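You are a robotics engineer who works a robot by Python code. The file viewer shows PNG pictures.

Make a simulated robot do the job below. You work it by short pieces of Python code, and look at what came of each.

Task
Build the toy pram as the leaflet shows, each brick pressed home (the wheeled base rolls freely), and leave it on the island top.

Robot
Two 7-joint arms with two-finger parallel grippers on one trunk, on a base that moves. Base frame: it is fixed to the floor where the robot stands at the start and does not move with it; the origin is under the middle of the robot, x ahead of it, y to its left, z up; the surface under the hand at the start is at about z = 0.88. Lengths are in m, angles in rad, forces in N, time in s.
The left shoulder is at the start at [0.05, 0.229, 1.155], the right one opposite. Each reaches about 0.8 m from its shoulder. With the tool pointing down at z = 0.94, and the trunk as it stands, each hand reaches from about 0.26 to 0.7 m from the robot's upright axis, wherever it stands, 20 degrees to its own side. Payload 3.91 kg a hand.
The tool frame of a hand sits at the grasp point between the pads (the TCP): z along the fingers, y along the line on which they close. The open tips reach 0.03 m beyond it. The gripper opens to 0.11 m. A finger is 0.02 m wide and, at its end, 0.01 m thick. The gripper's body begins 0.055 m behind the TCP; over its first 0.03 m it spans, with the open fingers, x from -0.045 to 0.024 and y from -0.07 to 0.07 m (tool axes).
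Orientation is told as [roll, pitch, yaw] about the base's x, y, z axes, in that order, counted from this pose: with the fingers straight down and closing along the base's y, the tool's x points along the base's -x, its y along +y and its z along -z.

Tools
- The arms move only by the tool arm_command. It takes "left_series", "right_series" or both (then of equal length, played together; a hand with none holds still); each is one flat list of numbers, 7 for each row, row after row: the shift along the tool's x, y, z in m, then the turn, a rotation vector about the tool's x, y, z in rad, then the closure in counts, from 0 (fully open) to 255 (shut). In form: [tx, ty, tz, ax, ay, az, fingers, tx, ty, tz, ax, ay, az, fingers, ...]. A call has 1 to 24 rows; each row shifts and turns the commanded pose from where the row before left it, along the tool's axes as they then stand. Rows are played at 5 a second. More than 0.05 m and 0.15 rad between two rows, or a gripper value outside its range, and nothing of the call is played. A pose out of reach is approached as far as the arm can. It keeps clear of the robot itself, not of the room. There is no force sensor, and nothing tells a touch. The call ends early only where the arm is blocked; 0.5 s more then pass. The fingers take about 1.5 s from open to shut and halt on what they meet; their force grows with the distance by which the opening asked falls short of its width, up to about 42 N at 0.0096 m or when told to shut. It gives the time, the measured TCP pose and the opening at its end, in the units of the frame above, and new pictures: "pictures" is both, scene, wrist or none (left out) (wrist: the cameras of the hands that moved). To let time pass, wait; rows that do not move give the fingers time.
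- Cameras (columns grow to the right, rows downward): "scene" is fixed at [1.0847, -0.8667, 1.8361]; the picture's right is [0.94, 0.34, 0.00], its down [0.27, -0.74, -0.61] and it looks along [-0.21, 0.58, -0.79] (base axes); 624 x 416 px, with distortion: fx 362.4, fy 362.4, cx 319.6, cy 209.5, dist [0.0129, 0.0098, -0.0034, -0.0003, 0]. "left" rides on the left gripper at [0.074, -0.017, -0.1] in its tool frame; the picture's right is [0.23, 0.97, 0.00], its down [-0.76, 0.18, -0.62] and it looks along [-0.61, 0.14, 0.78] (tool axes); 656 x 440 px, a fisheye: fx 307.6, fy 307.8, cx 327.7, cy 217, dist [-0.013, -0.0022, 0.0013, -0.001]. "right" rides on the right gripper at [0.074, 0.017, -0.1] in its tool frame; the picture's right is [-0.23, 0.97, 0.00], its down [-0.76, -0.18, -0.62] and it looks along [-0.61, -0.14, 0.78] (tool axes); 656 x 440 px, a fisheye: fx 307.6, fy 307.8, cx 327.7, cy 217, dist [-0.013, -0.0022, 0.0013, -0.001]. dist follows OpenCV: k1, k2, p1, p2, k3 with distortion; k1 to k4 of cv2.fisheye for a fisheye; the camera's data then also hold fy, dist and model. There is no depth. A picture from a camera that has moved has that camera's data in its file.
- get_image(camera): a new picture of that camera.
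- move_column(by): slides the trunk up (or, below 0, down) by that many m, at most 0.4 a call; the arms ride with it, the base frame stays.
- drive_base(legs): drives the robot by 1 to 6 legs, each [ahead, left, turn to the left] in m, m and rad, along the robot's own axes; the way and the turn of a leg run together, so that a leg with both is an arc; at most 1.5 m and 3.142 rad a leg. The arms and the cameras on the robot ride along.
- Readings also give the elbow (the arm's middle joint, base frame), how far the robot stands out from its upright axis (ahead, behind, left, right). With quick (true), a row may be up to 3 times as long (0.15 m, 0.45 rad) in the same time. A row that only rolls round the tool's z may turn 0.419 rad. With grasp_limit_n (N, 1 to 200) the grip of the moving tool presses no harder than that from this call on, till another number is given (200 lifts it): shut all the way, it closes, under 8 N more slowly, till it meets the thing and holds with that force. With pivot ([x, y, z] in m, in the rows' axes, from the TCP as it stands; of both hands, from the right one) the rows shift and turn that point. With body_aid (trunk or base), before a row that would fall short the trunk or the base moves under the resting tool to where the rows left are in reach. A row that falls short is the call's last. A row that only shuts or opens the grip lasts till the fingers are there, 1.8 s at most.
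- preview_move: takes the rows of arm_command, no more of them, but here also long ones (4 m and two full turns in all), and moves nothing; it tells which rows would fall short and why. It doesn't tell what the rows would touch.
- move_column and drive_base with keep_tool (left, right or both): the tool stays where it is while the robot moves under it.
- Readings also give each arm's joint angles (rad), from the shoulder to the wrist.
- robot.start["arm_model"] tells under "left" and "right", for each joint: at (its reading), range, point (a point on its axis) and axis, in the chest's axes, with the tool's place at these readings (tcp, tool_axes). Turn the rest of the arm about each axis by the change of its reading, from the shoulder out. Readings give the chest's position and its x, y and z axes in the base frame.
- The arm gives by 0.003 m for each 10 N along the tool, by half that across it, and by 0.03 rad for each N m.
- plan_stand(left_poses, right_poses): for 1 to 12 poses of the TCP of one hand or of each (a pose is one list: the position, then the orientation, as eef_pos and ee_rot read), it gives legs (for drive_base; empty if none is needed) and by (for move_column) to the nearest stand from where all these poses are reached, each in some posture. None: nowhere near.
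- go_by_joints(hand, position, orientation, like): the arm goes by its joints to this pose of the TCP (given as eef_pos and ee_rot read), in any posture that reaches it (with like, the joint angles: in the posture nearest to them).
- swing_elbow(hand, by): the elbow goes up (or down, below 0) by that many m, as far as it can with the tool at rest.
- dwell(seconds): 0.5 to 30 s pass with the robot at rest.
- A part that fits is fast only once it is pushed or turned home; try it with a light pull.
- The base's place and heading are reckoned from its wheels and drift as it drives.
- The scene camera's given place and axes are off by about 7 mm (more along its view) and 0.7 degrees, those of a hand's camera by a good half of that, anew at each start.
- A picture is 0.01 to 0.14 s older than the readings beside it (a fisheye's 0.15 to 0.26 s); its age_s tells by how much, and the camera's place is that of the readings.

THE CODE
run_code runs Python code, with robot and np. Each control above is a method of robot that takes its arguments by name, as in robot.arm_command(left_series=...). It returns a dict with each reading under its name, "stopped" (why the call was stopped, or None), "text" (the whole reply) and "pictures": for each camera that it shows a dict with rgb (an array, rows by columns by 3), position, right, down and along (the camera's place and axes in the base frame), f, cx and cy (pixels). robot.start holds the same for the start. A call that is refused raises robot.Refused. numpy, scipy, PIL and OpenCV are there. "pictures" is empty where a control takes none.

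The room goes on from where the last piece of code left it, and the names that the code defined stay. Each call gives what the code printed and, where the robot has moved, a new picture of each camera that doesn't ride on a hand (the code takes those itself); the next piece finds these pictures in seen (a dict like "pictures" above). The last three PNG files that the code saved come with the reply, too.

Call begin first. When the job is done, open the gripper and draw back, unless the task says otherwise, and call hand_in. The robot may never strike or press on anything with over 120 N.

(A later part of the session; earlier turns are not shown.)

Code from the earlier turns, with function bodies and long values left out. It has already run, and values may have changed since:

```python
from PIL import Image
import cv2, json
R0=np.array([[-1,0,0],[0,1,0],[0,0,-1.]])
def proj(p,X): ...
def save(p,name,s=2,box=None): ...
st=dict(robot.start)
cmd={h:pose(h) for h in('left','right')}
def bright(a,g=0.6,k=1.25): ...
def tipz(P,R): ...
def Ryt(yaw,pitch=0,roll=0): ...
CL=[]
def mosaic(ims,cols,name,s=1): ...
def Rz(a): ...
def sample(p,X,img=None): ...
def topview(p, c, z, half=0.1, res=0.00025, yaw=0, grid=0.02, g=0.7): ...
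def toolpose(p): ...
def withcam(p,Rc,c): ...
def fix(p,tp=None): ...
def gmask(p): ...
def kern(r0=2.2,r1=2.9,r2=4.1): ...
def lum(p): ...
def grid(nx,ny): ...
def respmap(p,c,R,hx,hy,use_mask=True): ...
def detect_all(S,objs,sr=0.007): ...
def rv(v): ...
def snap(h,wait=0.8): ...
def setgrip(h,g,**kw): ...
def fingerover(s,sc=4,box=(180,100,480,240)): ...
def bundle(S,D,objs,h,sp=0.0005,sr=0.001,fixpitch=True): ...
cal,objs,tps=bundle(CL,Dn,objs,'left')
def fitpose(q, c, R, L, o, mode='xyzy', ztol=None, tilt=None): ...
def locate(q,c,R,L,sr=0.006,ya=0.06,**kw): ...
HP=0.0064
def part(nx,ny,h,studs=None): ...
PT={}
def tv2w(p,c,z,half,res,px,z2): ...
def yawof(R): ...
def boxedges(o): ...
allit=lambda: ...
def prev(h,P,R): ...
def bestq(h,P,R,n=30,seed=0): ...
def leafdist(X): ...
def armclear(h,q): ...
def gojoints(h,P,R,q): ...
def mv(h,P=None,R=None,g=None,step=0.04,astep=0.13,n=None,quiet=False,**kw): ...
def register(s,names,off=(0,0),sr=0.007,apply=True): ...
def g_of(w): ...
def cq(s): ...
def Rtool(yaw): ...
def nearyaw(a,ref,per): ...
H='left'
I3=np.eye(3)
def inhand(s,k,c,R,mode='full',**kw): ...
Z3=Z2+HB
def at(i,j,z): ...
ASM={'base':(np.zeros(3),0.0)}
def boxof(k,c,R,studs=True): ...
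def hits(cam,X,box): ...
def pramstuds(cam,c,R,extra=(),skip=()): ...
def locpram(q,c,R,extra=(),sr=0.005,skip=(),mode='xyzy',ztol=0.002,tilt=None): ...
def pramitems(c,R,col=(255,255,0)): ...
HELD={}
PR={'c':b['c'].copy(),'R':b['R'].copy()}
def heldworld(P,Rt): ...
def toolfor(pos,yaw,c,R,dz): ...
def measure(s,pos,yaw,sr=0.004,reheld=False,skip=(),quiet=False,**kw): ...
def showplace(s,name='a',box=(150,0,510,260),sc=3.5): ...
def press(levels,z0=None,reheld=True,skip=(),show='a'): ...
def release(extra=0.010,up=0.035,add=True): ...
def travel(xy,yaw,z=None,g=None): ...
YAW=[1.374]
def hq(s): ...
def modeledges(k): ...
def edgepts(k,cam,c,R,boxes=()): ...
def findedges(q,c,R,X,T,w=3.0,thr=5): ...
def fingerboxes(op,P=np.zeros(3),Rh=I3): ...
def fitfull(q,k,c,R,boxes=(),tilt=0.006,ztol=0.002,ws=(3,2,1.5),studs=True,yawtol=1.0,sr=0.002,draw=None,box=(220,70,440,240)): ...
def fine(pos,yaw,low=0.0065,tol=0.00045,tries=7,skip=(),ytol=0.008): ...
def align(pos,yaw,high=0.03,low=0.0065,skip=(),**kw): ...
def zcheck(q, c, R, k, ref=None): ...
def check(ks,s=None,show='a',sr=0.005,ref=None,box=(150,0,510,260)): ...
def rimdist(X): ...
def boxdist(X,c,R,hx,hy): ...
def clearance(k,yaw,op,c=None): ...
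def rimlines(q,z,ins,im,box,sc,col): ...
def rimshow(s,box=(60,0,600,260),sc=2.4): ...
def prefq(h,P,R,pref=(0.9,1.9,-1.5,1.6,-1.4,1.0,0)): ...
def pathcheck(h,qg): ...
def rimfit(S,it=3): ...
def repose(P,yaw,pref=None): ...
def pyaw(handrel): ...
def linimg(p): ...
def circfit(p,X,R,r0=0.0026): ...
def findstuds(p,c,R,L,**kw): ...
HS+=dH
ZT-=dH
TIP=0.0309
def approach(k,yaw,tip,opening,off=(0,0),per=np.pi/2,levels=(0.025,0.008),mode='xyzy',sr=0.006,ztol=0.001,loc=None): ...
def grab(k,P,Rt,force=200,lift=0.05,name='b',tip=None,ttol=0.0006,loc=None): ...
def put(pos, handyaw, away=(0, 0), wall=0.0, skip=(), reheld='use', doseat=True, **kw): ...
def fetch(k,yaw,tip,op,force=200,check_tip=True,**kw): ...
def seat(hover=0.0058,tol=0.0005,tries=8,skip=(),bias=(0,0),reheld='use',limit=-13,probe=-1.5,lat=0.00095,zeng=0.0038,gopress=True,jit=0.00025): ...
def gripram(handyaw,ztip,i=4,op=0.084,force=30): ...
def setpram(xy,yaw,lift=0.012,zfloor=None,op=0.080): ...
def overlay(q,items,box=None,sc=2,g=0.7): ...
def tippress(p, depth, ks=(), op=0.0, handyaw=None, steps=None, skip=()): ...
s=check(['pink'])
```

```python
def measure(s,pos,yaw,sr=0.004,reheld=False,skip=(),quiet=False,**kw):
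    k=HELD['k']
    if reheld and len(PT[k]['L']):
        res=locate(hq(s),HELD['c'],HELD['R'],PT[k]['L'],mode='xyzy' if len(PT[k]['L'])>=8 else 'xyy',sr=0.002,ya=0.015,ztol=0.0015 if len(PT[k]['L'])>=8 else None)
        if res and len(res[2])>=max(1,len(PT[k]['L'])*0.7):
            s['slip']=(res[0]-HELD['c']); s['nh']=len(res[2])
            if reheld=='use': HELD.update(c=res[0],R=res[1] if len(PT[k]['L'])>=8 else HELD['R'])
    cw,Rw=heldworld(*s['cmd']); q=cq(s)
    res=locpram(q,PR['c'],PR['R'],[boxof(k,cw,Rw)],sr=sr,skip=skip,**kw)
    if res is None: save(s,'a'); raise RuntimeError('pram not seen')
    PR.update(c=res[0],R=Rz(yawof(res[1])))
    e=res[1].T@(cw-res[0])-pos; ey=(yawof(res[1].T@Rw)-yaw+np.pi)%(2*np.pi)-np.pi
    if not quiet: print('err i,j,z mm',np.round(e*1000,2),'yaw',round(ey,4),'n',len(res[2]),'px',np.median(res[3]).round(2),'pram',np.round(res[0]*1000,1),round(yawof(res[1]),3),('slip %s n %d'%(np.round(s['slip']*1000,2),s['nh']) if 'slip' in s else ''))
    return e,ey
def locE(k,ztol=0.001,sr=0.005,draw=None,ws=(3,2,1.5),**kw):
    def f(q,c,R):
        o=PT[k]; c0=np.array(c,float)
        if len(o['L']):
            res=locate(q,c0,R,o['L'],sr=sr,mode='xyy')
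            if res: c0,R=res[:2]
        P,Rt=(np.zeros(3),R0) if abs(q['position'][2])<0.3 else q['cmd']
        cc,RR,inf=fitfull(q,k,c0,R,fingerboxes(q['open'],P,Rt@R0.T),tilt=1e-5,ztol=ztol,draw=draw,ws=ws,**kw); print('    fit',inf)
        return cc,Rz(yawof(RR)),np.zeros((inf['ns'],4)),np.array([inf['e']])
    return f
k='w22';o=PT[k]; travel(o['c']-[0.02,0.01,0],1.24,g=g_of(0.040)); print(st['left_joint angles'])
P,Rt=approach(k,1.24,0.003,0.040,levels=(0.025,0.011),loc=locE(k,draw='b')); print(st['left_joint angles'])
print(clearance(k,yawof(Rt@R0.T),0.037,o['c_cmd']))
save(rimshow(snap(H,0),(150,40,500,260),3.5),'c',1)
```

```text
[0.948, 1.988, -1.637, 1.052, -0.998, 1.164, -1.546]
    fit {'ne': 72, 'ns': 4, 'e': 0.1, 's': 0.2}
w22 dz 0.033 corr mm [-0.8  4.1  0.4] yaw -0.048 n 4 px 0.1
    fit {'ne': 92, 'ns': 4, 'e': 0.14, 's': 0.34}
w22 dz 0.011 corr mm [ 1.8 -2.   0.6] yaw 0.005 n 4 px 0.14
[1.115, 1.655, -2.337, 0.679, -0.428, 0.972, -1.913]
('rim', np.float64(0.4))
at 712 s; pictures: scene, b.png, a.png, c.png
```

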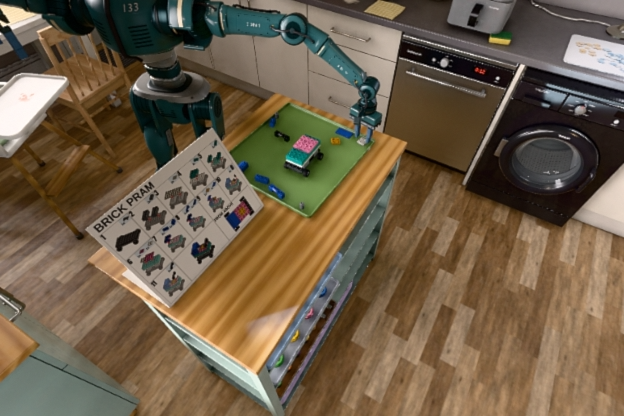

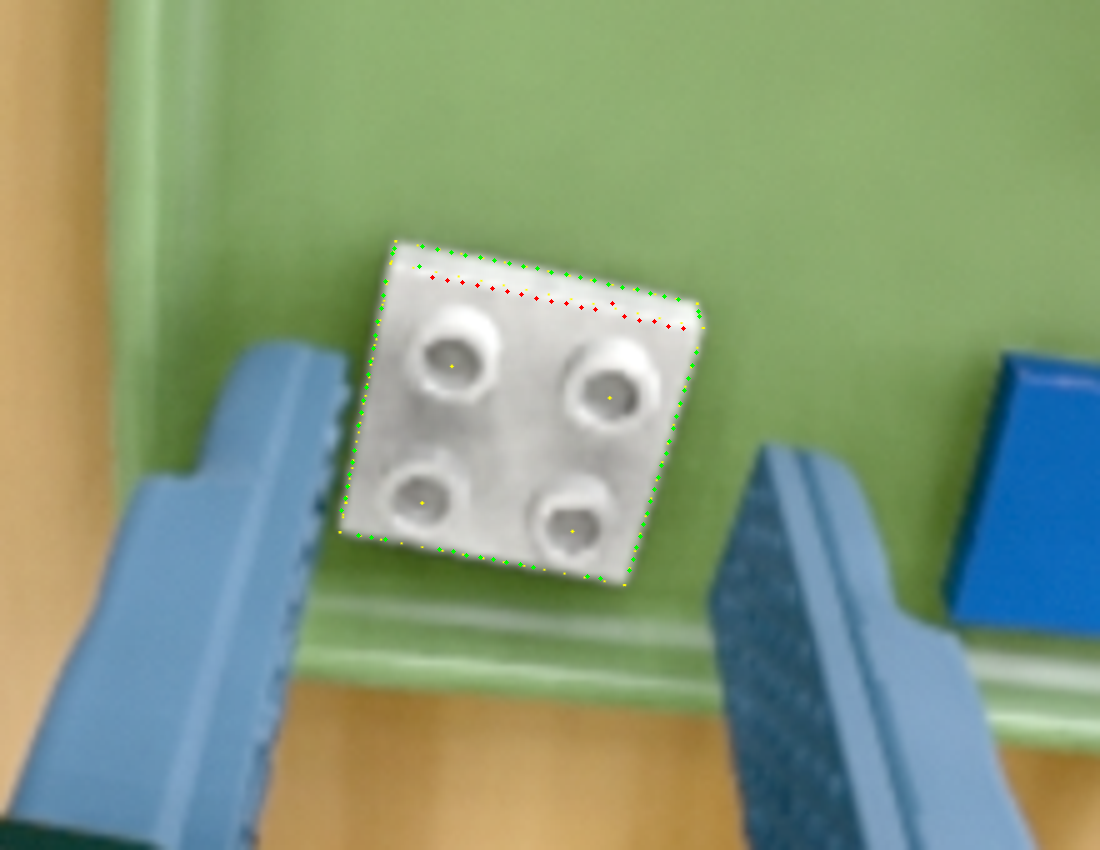

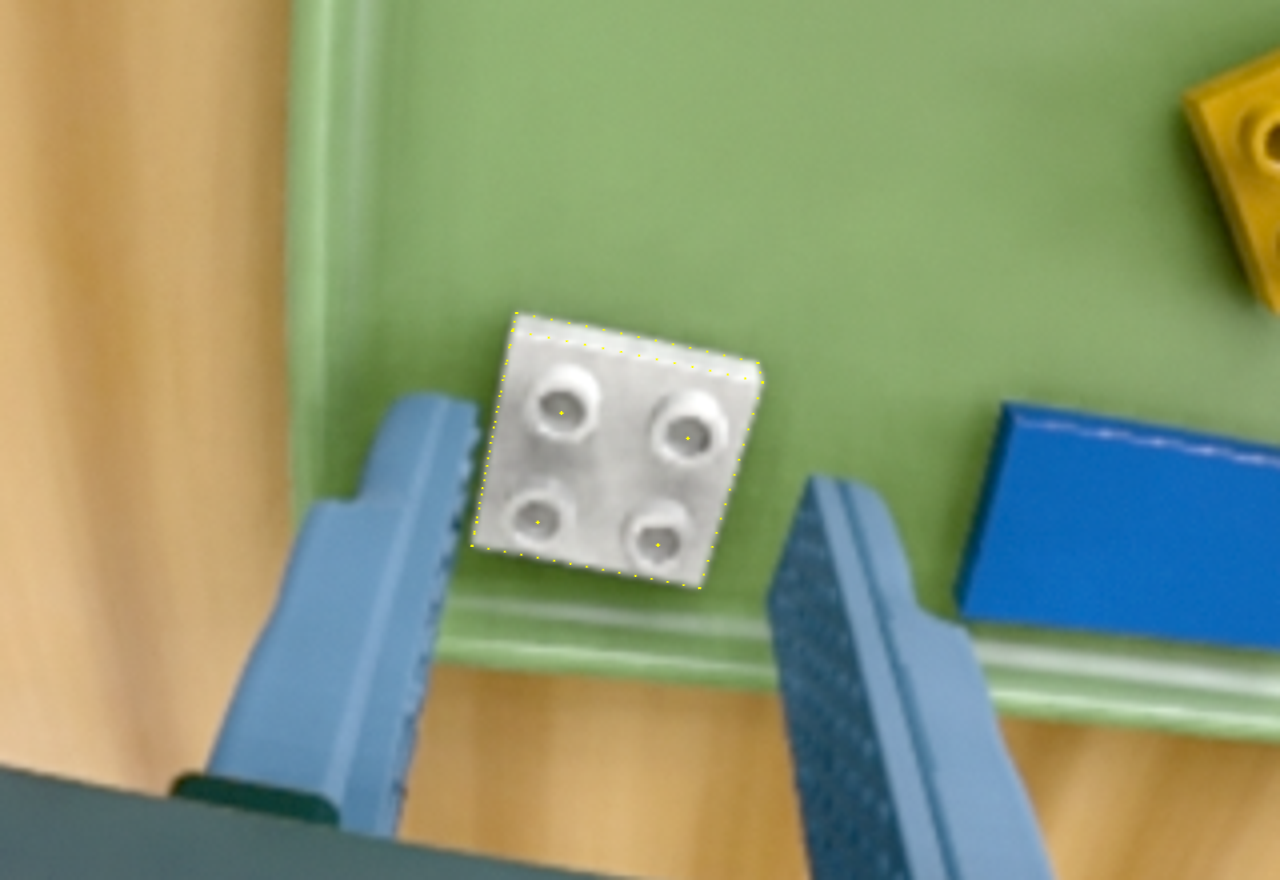

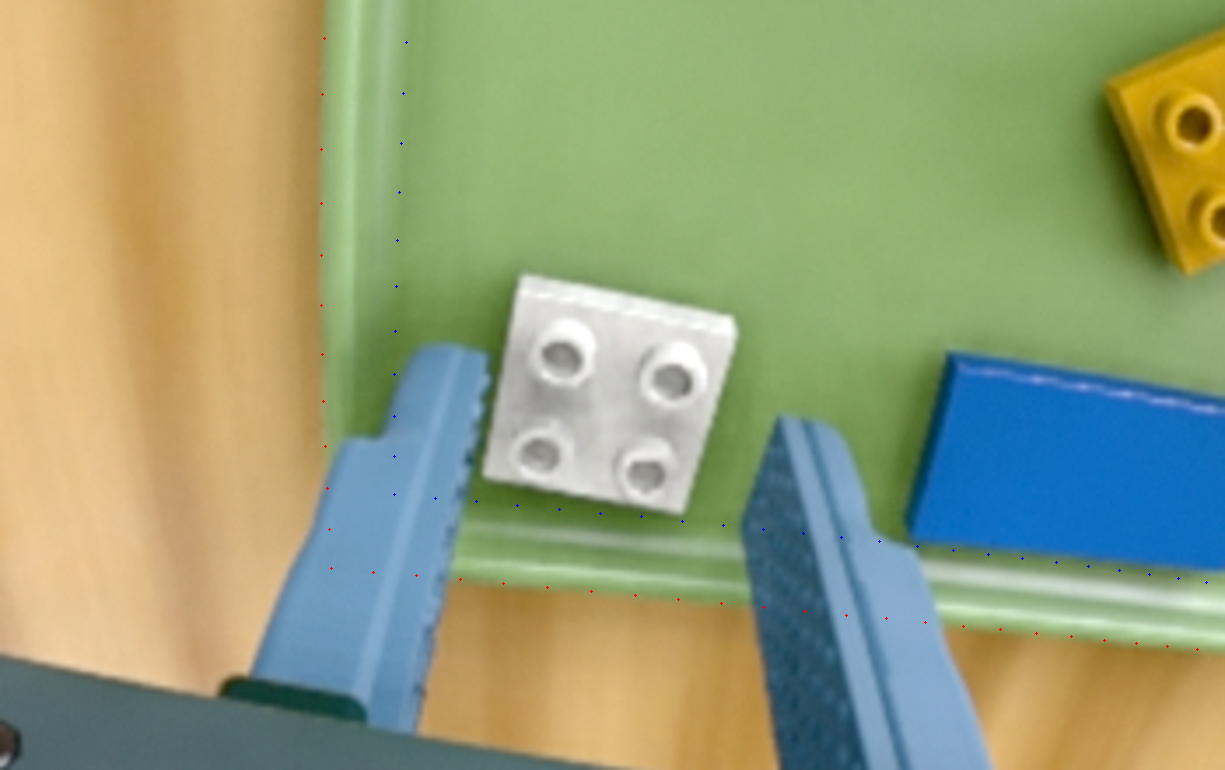

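```python
def grab(k,P,Rt,force=200,lift=0.05,name='b',tip=None,ttol=0.0006,loc=None):
    o=PT[k]; P=P.copy(); Rh=Rt@R0.T; c=Rh.T@(o['c_cmd']-P); R=Rz(np.round(yawof(Rh.T@o['R_cmd'])/(np.pi/2))*np.pi/2) if k not in('r1','r2') else I3.copy()
    mv(H,P,Rt,step=0.003,quiet=True)
    if tip is not None:
        for t in range(4):
            s=snap(H,0.6); res=loc(hq(s),c,R) if loc else locate(hq(s),c,R,o['L'],sr=0.003,ya=0.03,mode='xyzy',ztol=0.001)
            c=res[0]; th=-c[2]-TIP; print('before closing',np.round(c*1000,2),'tips over underside',round(th*1000,2),'by reading',round((s['tool'][0][2]-TIP-ZT)*1000,2))
            if abs(th-tip)<ttol or t==3: break
            P[2]+=(tip-th)*1.1; c[2]-=(tip-th); mv(H,P,Rt,quiet=True)
    c[1]=0.0002
    setgrip(H,255,grasp_limit_n=force); print('opening',st[H+'_opening'])
    mv(H,P+[0,0,0.01],Rt,step=0.005,quiet=True); mv(H,P+[0,0,lift],Rt,step=0.02,quiet=True)
    s=snap(H,0.5); HELD.clear(); HELD.update(k=k,c=c,R=R)
    if loc:
        res=loc(hq(s),c,R); HELD.update(c=res[0],R=res[1]); print('in hand (edges)',np.round(res[0]*1000,2),round(yawof(res[1]@R.T),4))
        if len(o['L'])>1: inhand(s,k,c,R,'xyzy',sr=0.003,ztol=0.001)
    elif len(o['L']):
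        res=inhand(s,k,c,R,'xyzy',sr=0.003,ztol=0.001)
        if res: HELD.update(c=res[0],R=res[1])
    print('opening',s['open'],'expected',np.round(c*1000,1))
    save(overlay(hq(s),[(o,HELD['c'],HELD['R'],(255,255,0))],(220,70,440,240),5),name,1)
    return s
s=grab(k,P+Rz(1.2)@[-0.001,0.001,0],Rt,tip=0.003,loc=locE(k),force=35)
```

```text
fit {'ne': 70, 'ns': 4, 'e': 0.13, 's': 0.27}
before closing [  2.29  -0.65 -33.84] tips over underside 2.94 by reading 1.37
opening 0.0307
    fit {'ne': 51, 'ns': 4, 'e': 0.25, 's': 0.3}
in hand (edges) [  2.42   0.29 -34.13] -0.0007
in hand w22 [  1.36   0.06 -32.62] rot [-0.      0.     -0.0042] 4 0.15
opening 0.0305 expected [  2.3   0.2 -33.8]
at 717 s; pictures: scene, b.png
```

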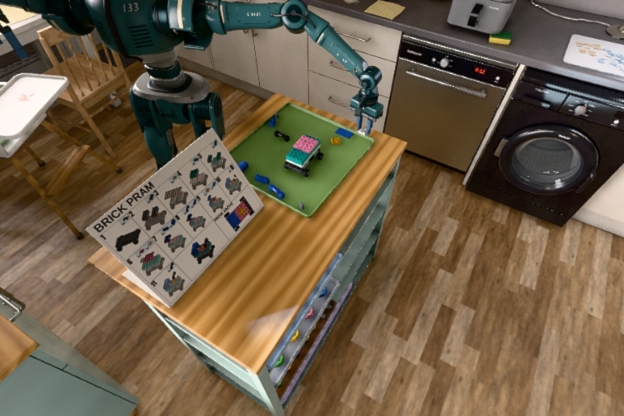

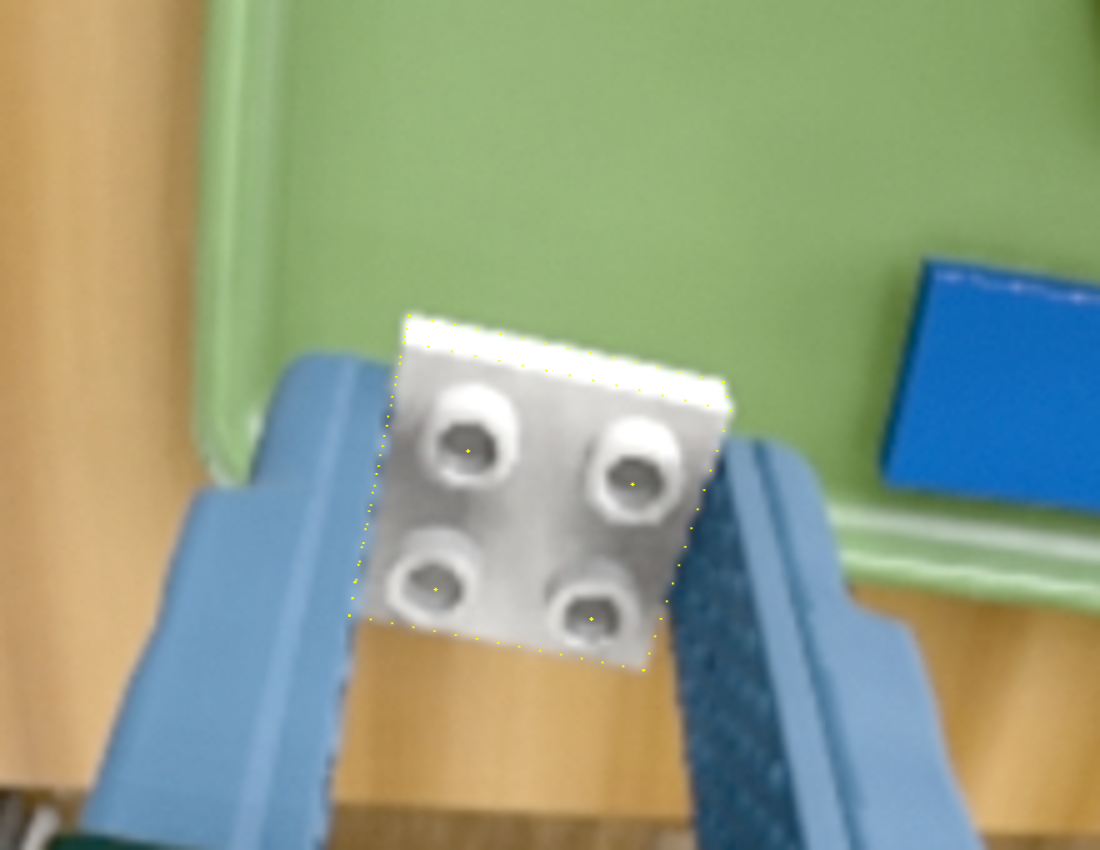

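```python
res=locate(hq(s),np.array([0.0013,0,-0.0325]),Rz(np.round(yawof(HELD['R'])/(np.pi/2))*np.pi/2),PT[k]['L'],mode='xyy',sr=0.002); HELD.update(c=res[0],R=Rz(np.round(yawof(HELD['R'])/(np.pi/2))*np.pi/2)); print(res[0])
s=put(at(2,2,Z3),4.51,away=(-0.001,0),wall=HP,bias=(-0.0001,0),gopress=False,probe=0.0)
```

```text
[ 0.0013  0.     -0.0325]
q [-0.03  2.17 -0.84  1.77 -0.88  0.75  2.41]
err i,j,z mm [-3.05 -1.84 28.4 ] yaw 0.0066 n 19 px 0.14 pram [702.3 -18.  885.9] 1.368 slip [ 0.18 -0.12 -0.  ] n 4
err i,j,z mm [-0.5   1.48 11.99] yaw -0.0032 n 17 px 0.12 pram [703.5 -18.8 885.9] 1.371 slip [-0.01  0.   -0.  ] n 4
err i,j,z mm [-0.54  1.5  12.29] yaw -0.0041 n 16 px 0.14 pram [704.4 -19.2 885.6] 1.374 slip [ 0. -0. -0.] n 4
err i,j,z mm [-1.5  -0.27 12.23] yaw 0.0055 n 16 px 0.14 pram [704.  -18.5 885.7] 1.368 slip [-0.   -0.01 -0.  ] n 4
hover 1 [ 0.01 -0.38  5.07] -0.0036
  touch [-0.85 -0.45  4.29] probe [-0.86 -0.49  4.33] -0.0038
hover 3 [-0.4  -0.29  5.64] 0.0059
  touch [0.13 0.08 3.43] probe [0.13 0.03 2.99] 0.0034
at 742 s; pictures: scene, a.png
```

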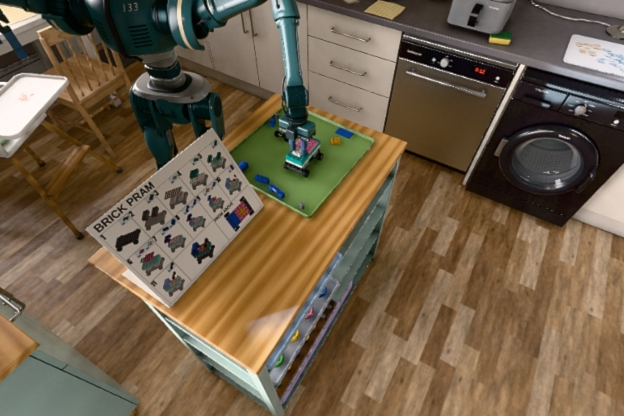

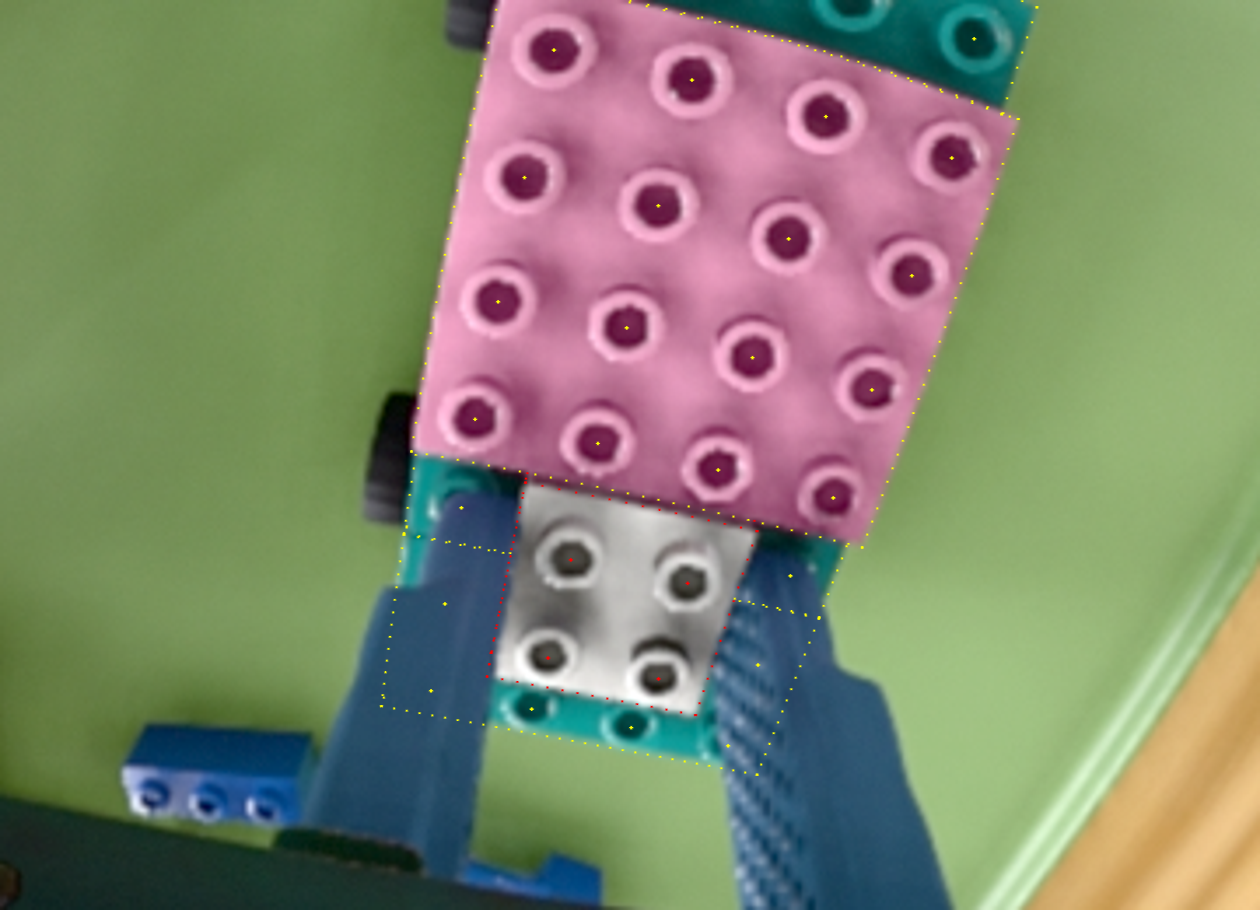

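```python
s=press([-2.5],show=None)
def release(extra=0.010,up=0.035,add=True,zrel=-0.001):
    k=HELD['k']
    mv(H,HELD['P0']+[0,0,zrel-HELD['z0']],quiet=True,step=0.004)
    setgrip(H,g_of(st[H+'_opening']+extra))
    mv(H,cmd[H][0]+[0,0,0.012],quiet=True,step=0.006); mv(H,cmd[H][0]+[0,0,up-0.012],quiet=True,step=0.015)
    if add: ASM[k]=(HELD['pos'].copy(),HELD['yaw'])
    PR['c'][2]=ZT
release(extra=0.008,zrel=0.0032,up=0.025); s=check(['w22'],show='c')
s=tippress(at(2,2,Z3+HP+HS),0.009,steps=[0.001,0.005,0.009],skip=('w22',))
setgrip(H,g_of(0.05)); s=check(['w22','pink'])
```

```text
cmd -2.5: err i,j,z mm [0.14 0.02 2.45] yaw 0.0033 n 17 px 0.13 pram [704.1 -19.7 880.7] 1.369 slip [-0.   -0.01 -0.  ] n 4
pram [703.7 -18.4 885.4] 1.37 tilt [-0.0018  0.0003] n 18 px 0.11 0.26 | read-cmd [ 1.3 -4.2 -1.3]
   w22 gap mm, n, nref, px (np.float64(2.25), 4, 18, 0.05)
pram [704.6 -18.1 886. ] 1.369 tilt [-0.0011  0.0004] n 19 px 0.15 0.43 | read-cmd [-0.1 -4.5 -1.1]
pram [704.4 -18.7 886.3] 1.376 tilt [-0.0018 -0.0007] n 19 px 0.15 0.41 | read-cmd [ 0.2 -3.4 -2.1]
give 0.001 tips rel. point mm [0.51 0.   2.3 ] tilt [-0.001   0.0071] 19
give 0.005 tips rel. point mm [ 0.5   0.01 -0.15] tilt [-0.0006  0.0035] 19
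give 0.009 tips rel. point mm [ 0.5   0.02 -0.21] tilt [0.0006 0.0072] 19
pram [706.4 -20.3 885.8] 1.376 tilt [-0.0007  0.0014] n 29 px 0.14 0.25 | read-cmd [-2.  -1.3 -2.2]
   w22 gap mm, n, nref, px (np.float64(-0.09), 4, 25, 0.12)
   pink gap mm, n, nref, px (np.float64(-0.01), 16, 13, 0.07)
at 758 s; pictures: scene, c.png, a.png
```

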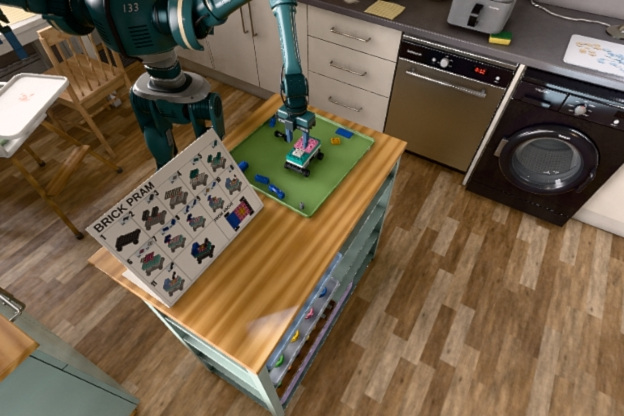

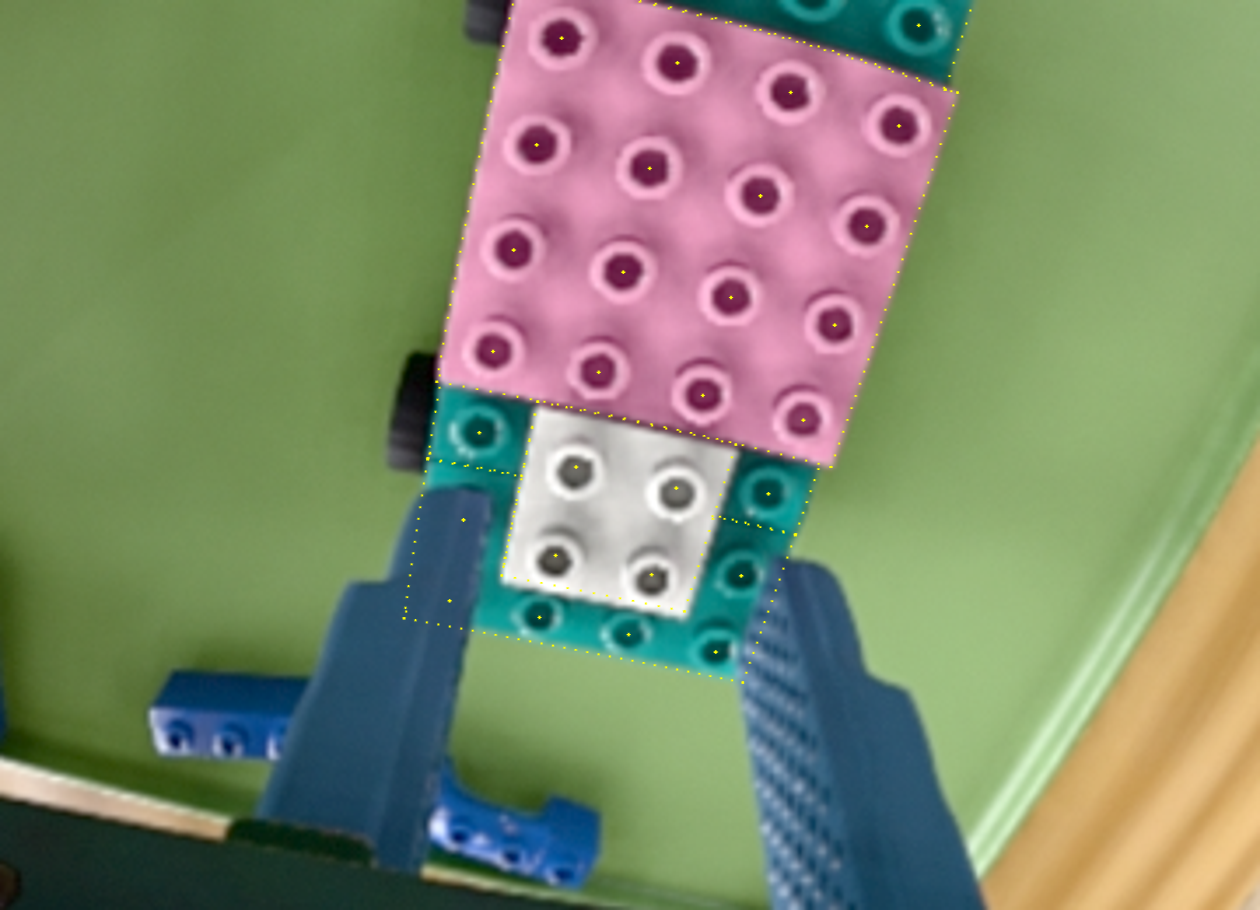

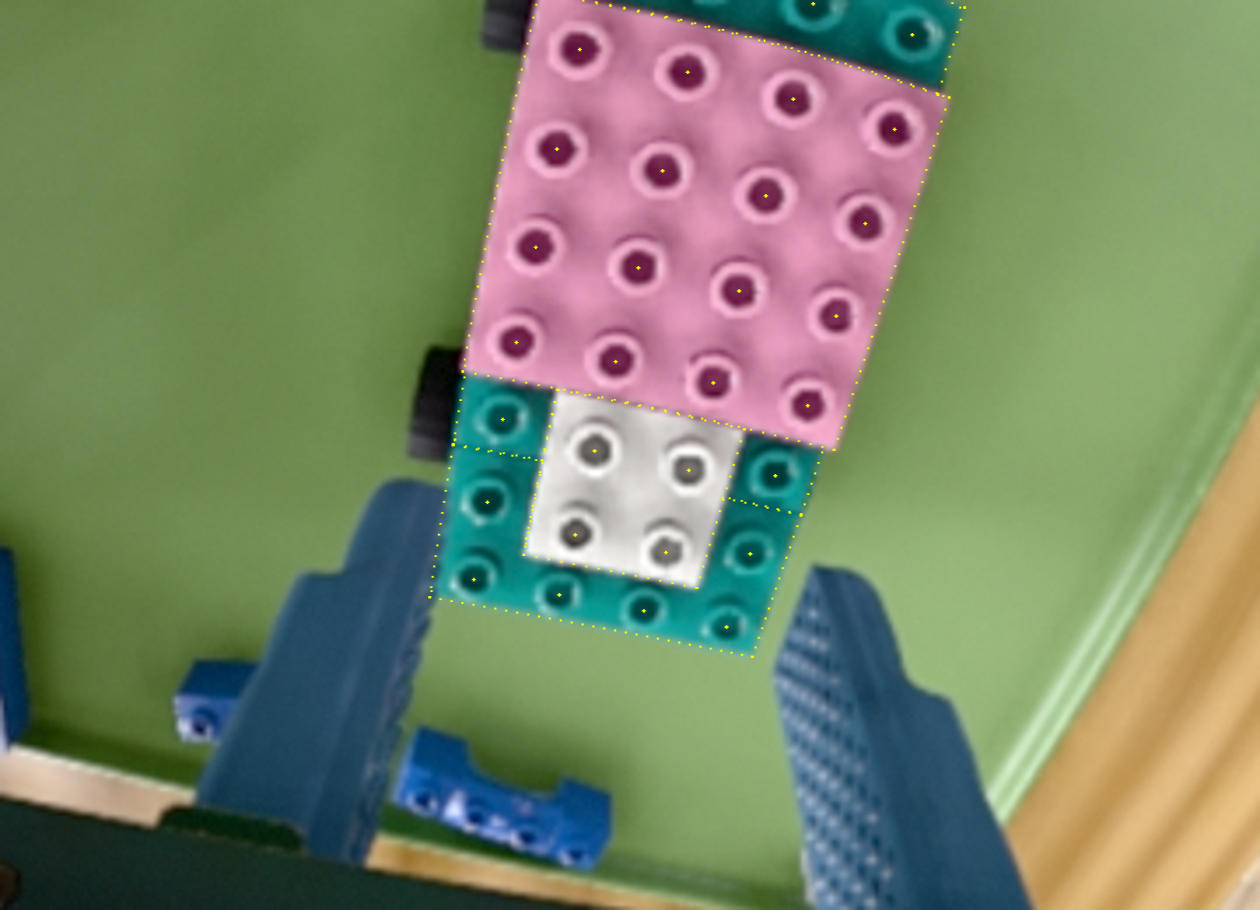

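```python
def grab(k,P,Rt,force=200,lift=0.05,name='b',tip=None,ttol=0.0006,loc=None):
    o=PT[k]; P=P.copy(); Rh=Rt@R0.T; c=Rh.T@(o['c_cmd']-P); R=Rz(np.round(yawof(Rh.T@o['R_cmd'])/(np.pi/2))*np.pi/2) if k not in('r1','r2') else I3.copy()
    mv(H,P,Rt,step=0.003,quiet=True)
    for t in range(4):
        s=snap(H,0.6); zr=ZT-s['tool'][0][2]; c[2]=zr
        res=loc(hq(s),c,R) if loc else locate(hq(s),c,R,o['L'],sr=0.003,ya=0.03,mode='xyzy',ztol=0.0004)
        if res: c=res[0]
        th=-c[2]-TIP; print('before closing',np.round(c*1000,2),'tips over underside',round(th*1000,2),'by reading',round((-zr-TIP)*1000,2),res and len(res[2]))
        if tip is None or abs(th-tip)<ttol or t==3: break
        P[2]+=(tip-th)*1.1; mv(H,P,Rt,quiet=True)
    c[1]=0.0002
    setgrip(H,255,grasp_limit_n=force); print('opening',st[H+'_opening'])
    mv(H,P+[0,0,0.01],Rt,step=0.005,quiet=True); mv(H,P+[0,0,lift],Rt,step=0.02,quiet=True)
    s=snap(H,0.5); HELD.clear(); HELD.update(k=k,c=c,R=R)
    if loc:
        res=loc(hq(s),c,R); HELD.update(c=res[0],R=R); print('in hand (edges)',np.round(res[0]*1000,2),round(yawof(res[1]@R.T),4))
    elif len(o['L']):
        res=inhand(s,k,c,R,'xyzy',sr=0.003,ztol=0.0003)
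        if res: HELD.update(c=res[0],R=res[1] if len(o['L'])>=8 else R)
    print('opening',s['open'],'expected',np.round(c*1000,1))
    save(overlay(hq(s),[(o,HELD['c'],HELD['R'],(255,255,0))],(220,70,440,240),5),name,1)
    return s
travel((0.62,0.11),3.22,g=g_of(0.042)); print(st['left_joint angles'])
mv(H,[0.59,0.12,0.99],quiet=True); print(st['left_joint angles'], prev(H,PT['b12']['c']+[0,0,0.09],cmd[H][1]))
P,Rt=approach('b12',3.22,0.009,0.041,ztol=0.0007); print(st['left_joint angles'],clearance('b12',3.22,0.041))
s=grab('b12',P,Rt,tip=0.009,ttol=0.001)
```

```text
[0.525, 2.452, -1.527, 2.206, -1.169, 0.604, 1.061]
[0.372, 2.311, -1.625, 2.257, -1.454, 0.333, 1.339] every row is in reach
b12 dz 0.039 corr mm [-0.3  3.5  0.4] yaw -0.011 n 2 px 0.12
b12 dz 0.008 corr mm [-0.4 -0.4  0. ] yaw 0.004 n 2 px 0.0
[0.775, 2.204, -2.086, 2.405, -2.382, 0.492, 2.053] ('rim', np.float64(1.0))
before closing [ -0.38  -0.07 -38.6 ] tips over underside 7.7 by reading 7.61 2
before closing [ -1.02   0.89 -40.05] tips over underside 9.15 by reading 8.85 2
opening 0.0304
in hand b12 [ -1.1    0.02 -40.3 ] rot [-0.     -0.      0.0093] 2 0.53
opening 0.0304 expected [ -1.    0.2 -40.1]
at 773 s; pictures: scene, a.png, b.png
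```

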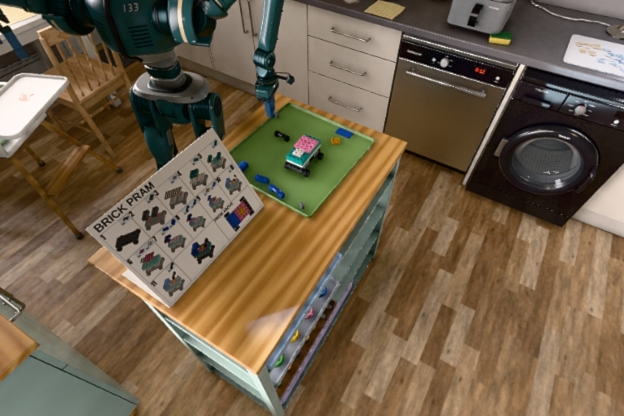

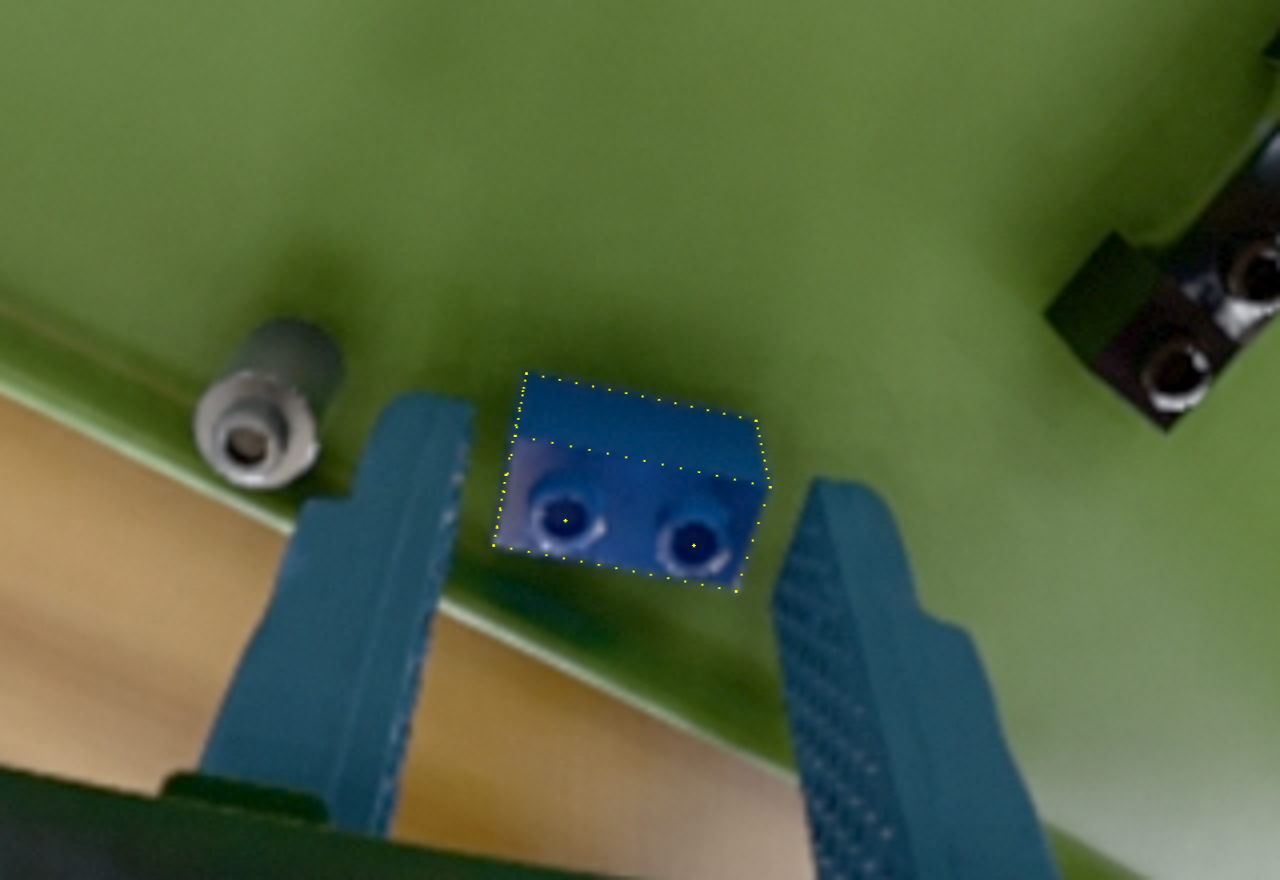

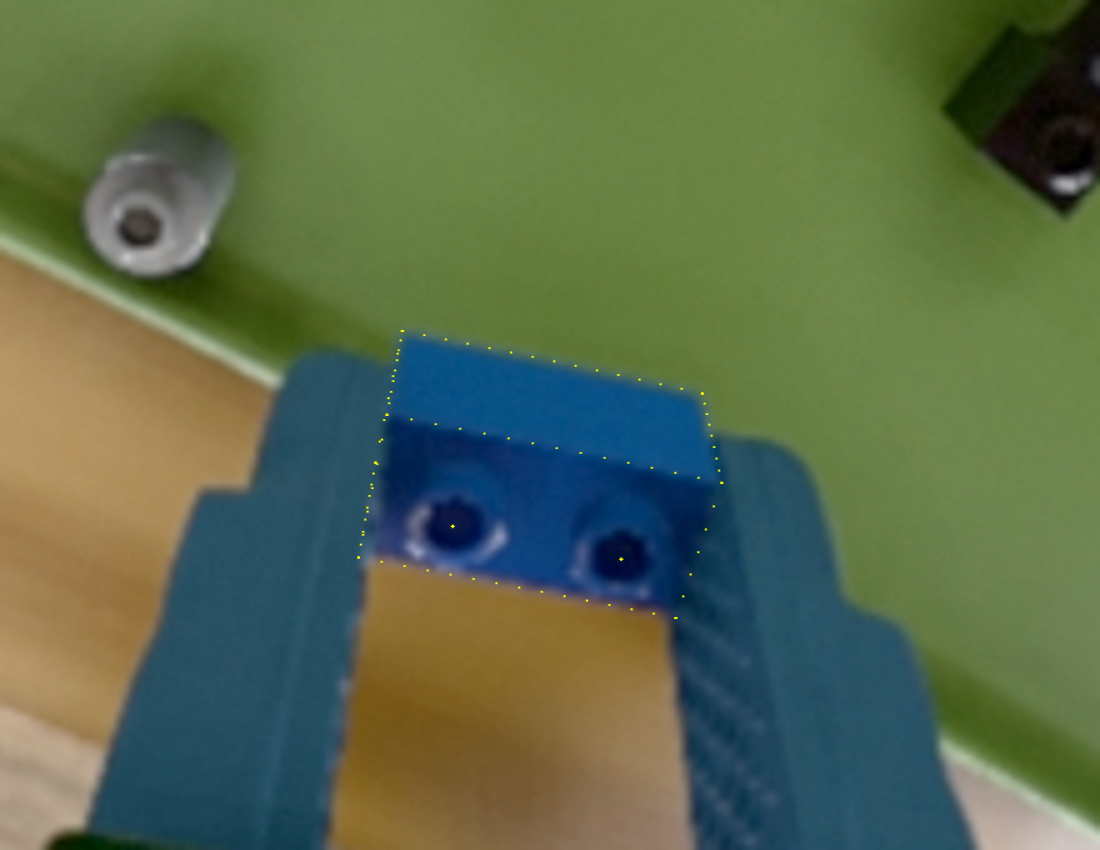

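```python
KH=[0.5]
def linimg(p):
    key='lin%.2f'%KH[0]
    if key not in p:
        a=p['rgb'].astype(np.float32); p[key]=a.mean(2) if KH[0]<0 else a.max(2)-KH[0]*a.min(2)
    return p[key]
for kh in(-1,0.0,0.35,0.6):
    KH[0]=kh; out={}
    for k_ in('pink','teal1','b12','grey1'):
        E=[]
        for S_,tp in zip(CL,tps):
            q=fix(S_,tp);c_,y_,nx,ny=objs[k_];o_=findstuds(q,c_,Rz(y_),grid(nx,ny),sr=0.001,ya=0)
            if len(o_): E+=list(np.linalg.norm(proj(q,grid(nx,ny)[o_[:,0].astype(int)]@Rz(y_).T+c_)-o_[:,1:3],axis=1))
        out[k_]=(len(E),round(float(np.sqrt(np.mean(np.square(E)))),3))
    print(kh,out); inhand(s,'b12',HELD['c'],HELD['R'],'xyzy',sr=0.002,ztol=0.0003)
```

```text
-1 {'pink': (240, 0.227), 'teal1': (53, 0.236), 'b12': (26, 0.274), 'grey1': (79, 0.252)}
in hand b12 [ -0.95   0.06 -40.53] rot [-0.    -0.     0.009] 2 0.5
0.0 {'pink': (240, 0.225), 'teal1': (53, 0.262), 'b12': (26, 0.273), 'grey1': (79, 0.248)}
in hand b12 [ -0.96   0.06 -40.52] rot [-0.     -0.      0.0056] 2 0.41
0.35 {'pink': (240, 0.226), 'teal1': (53, 0.276), 'b12': (26, 0.285), 'grey1': (79, 0.247)}
in hand b12 [ -0.98   0.06 -40.48] rot [-0.     -0.      0.0024] 2 0.24
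0.6 {'pink': (240, 0.227), 'teal1': (53, 0.306), 'b12': (26, 0.306), 'grey1': (79, 0.273)}
in hand b12 [ -1.04   0.03 -40.42] rot [-0.      0.     -0.0009] 2 0.12
at 773 s; pictures: none, as the robot has not moved
```

```python
KH[0]=0.45
res=inhand(s,'b12',HELD['c'],HELD['R'],'xyy',sr=0.002); HELD['c']=res[0]
def press(levels,z0=None,reheld=True,skip=(),show='a',maxtilt=0.03):
    pos,yaw=HELD['pos'],HELD['yaw']
    if z0 is not None: HELD['P0']=cmd[H][0].copy(); HELD['z0']=z0
    for z in levels:
        P=HELD['P0']+[0,0,z/1000-HELD['z0']]
        mv(H,P,quiet=True,step=0.0015); s=snap(H,0.5)
        cw,Rw=heldworld(*s['cmd']); res=locpram(cq(s),PR['c'],PR['R'],[boxof(HELD['k'],cw,Rw)],sr=0.003,skip=skip,mode='full',ztol=0.004,tilt=0.03)
        tl=(res[1].T@[0,0,1])[:2]; print('cmd',z,'tilt',np.round(tl,3),end=': ')
        e,ey=measure(s,pos,yaw,0.003,reheld=reheld,skip=skip)
        if abs(tl).max()>maxtilt: print('TILTING'); break
    if show: showplace(s,show)
    return s
mv(H,[0.58,0.12,0.99],quiet=True)
s=put(at(0.5,2,Z3),4.51,away=(-0.001,0),wall=HP,bias=(-0.0001,0),gopress=False,probe=1.5)
```

```text
in hand b12 [ -1.1    0.02 -40.3 ] rot [-0.     -0.      0.0009] 2 0.21
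q [-0.17  2.19 -0.72  1.73 -0.8   0.74  2.41]
err i,j,z mm [-2.18 -1.2  30.76] yaw 0.0055 n 21 px 0.12 pram [705.7 -18.9 885.1] 1.37 slip [-0.07 -0.08 -0.  ] n 2
err i,j,z mm [-1.42 -1.14 12.45] yaw -0.003 n 17 px 0.13 pram [704.5 -18.2 884.6] 1.373 slip [ 0.01 -0.01 -0.  ] n 2
err i,j,z mm [-1.92 -0.2  12.46] yaw -0.0034 n 17 px 0.15 pram [704.6 -17.4 884.6] 1.376 slip [-0.02 -0.   -0.  ] n 2
err i,j,z mm [-0.59  0.59 12.46] yaw -0.0032 n 17 px 0.14 pram [705.  -18.2 884.6] 1.378 slip [ 0.02 -0.01 -0.  ] n 2
err i,j,z mm [-0.43 -0.   12.46] yaw 0.0051 n 17 px 0.18 pram [705.1 -18.7 884.6] 1.372 slip [-0.04  0.   -0.  ] n 2
hover 0 [-0.38  0.25  5.82] 0.0054
  touch [-1.19 -0.37  4.37] probe [-1.19 -0.37  4.37] 0.0054
hover 7 [-2.42  0.02  4.5 ] -0.0032
  touch [-2.44  0.16  4.43] probe [-2.44  0.16  4.43] -0.0032
hover 2 [ 0.09 -0.13  5.91] -0.0036
  touch [0.23 0.03 3.37] probe [0.2  0.03 2.99] -0.0006
at 802 s; pictures: scene, a.png
```

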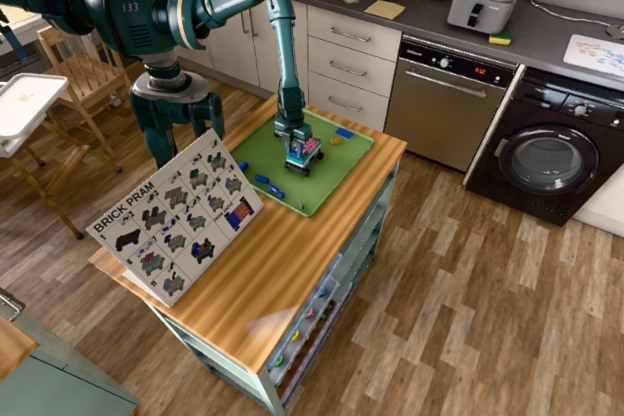

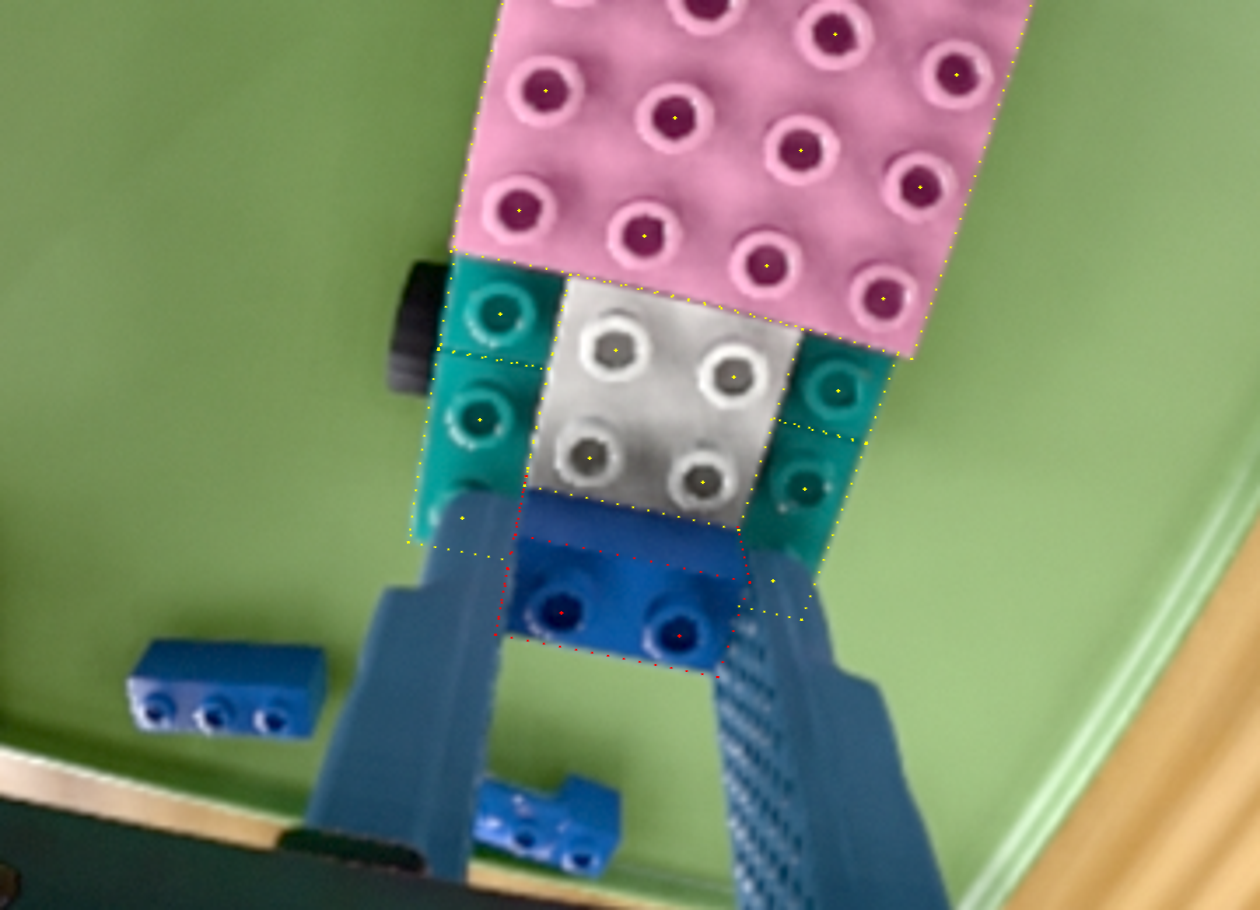

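```python
s=press([0,-1.5,-3,-4.5])
```

```text
cmd 0 tilt [ 0.007 -0.004]: err i,j,z mm [ 0.2  -0.02  1.9 ] yaw -0.0003 n 17 px 0.15 pram [705.9 -17.5 883.3] 1.375 slip [ 0.   -0.03 -0.  ] n 2
cmd -1.5 tilt [ 0.012 -0.001]: err i,j,z mm [ 0.18 -0.05  0.7 ] yaw -0.0004 n 17 px 0.14 pram [705.8 -17.5 883. ] 1.375 slip [-0.02 -0.01 -0.  ] n 2
cmd -3 tilt [0.01 0.  ]: err i,j,z mm [0.18 0.02 0.18] yaw -0.0012 n 17 px 0.18 pram [705.9 -17.5 882. ] 1.376 slip [ 0.   -0.01 -0.  ] n 2
cmd -4.5 tilt [ 0.011 -0.   ]: err i,j,z mm [0.18 0.01 0.19] yaw -0.0014 n 17 px 0.14 pram [705.8 -17.5 880.5] 1.376 slip [-0.   -0.03 -0.  ] n 2
at 806 s; pictures: scene, a.png
```

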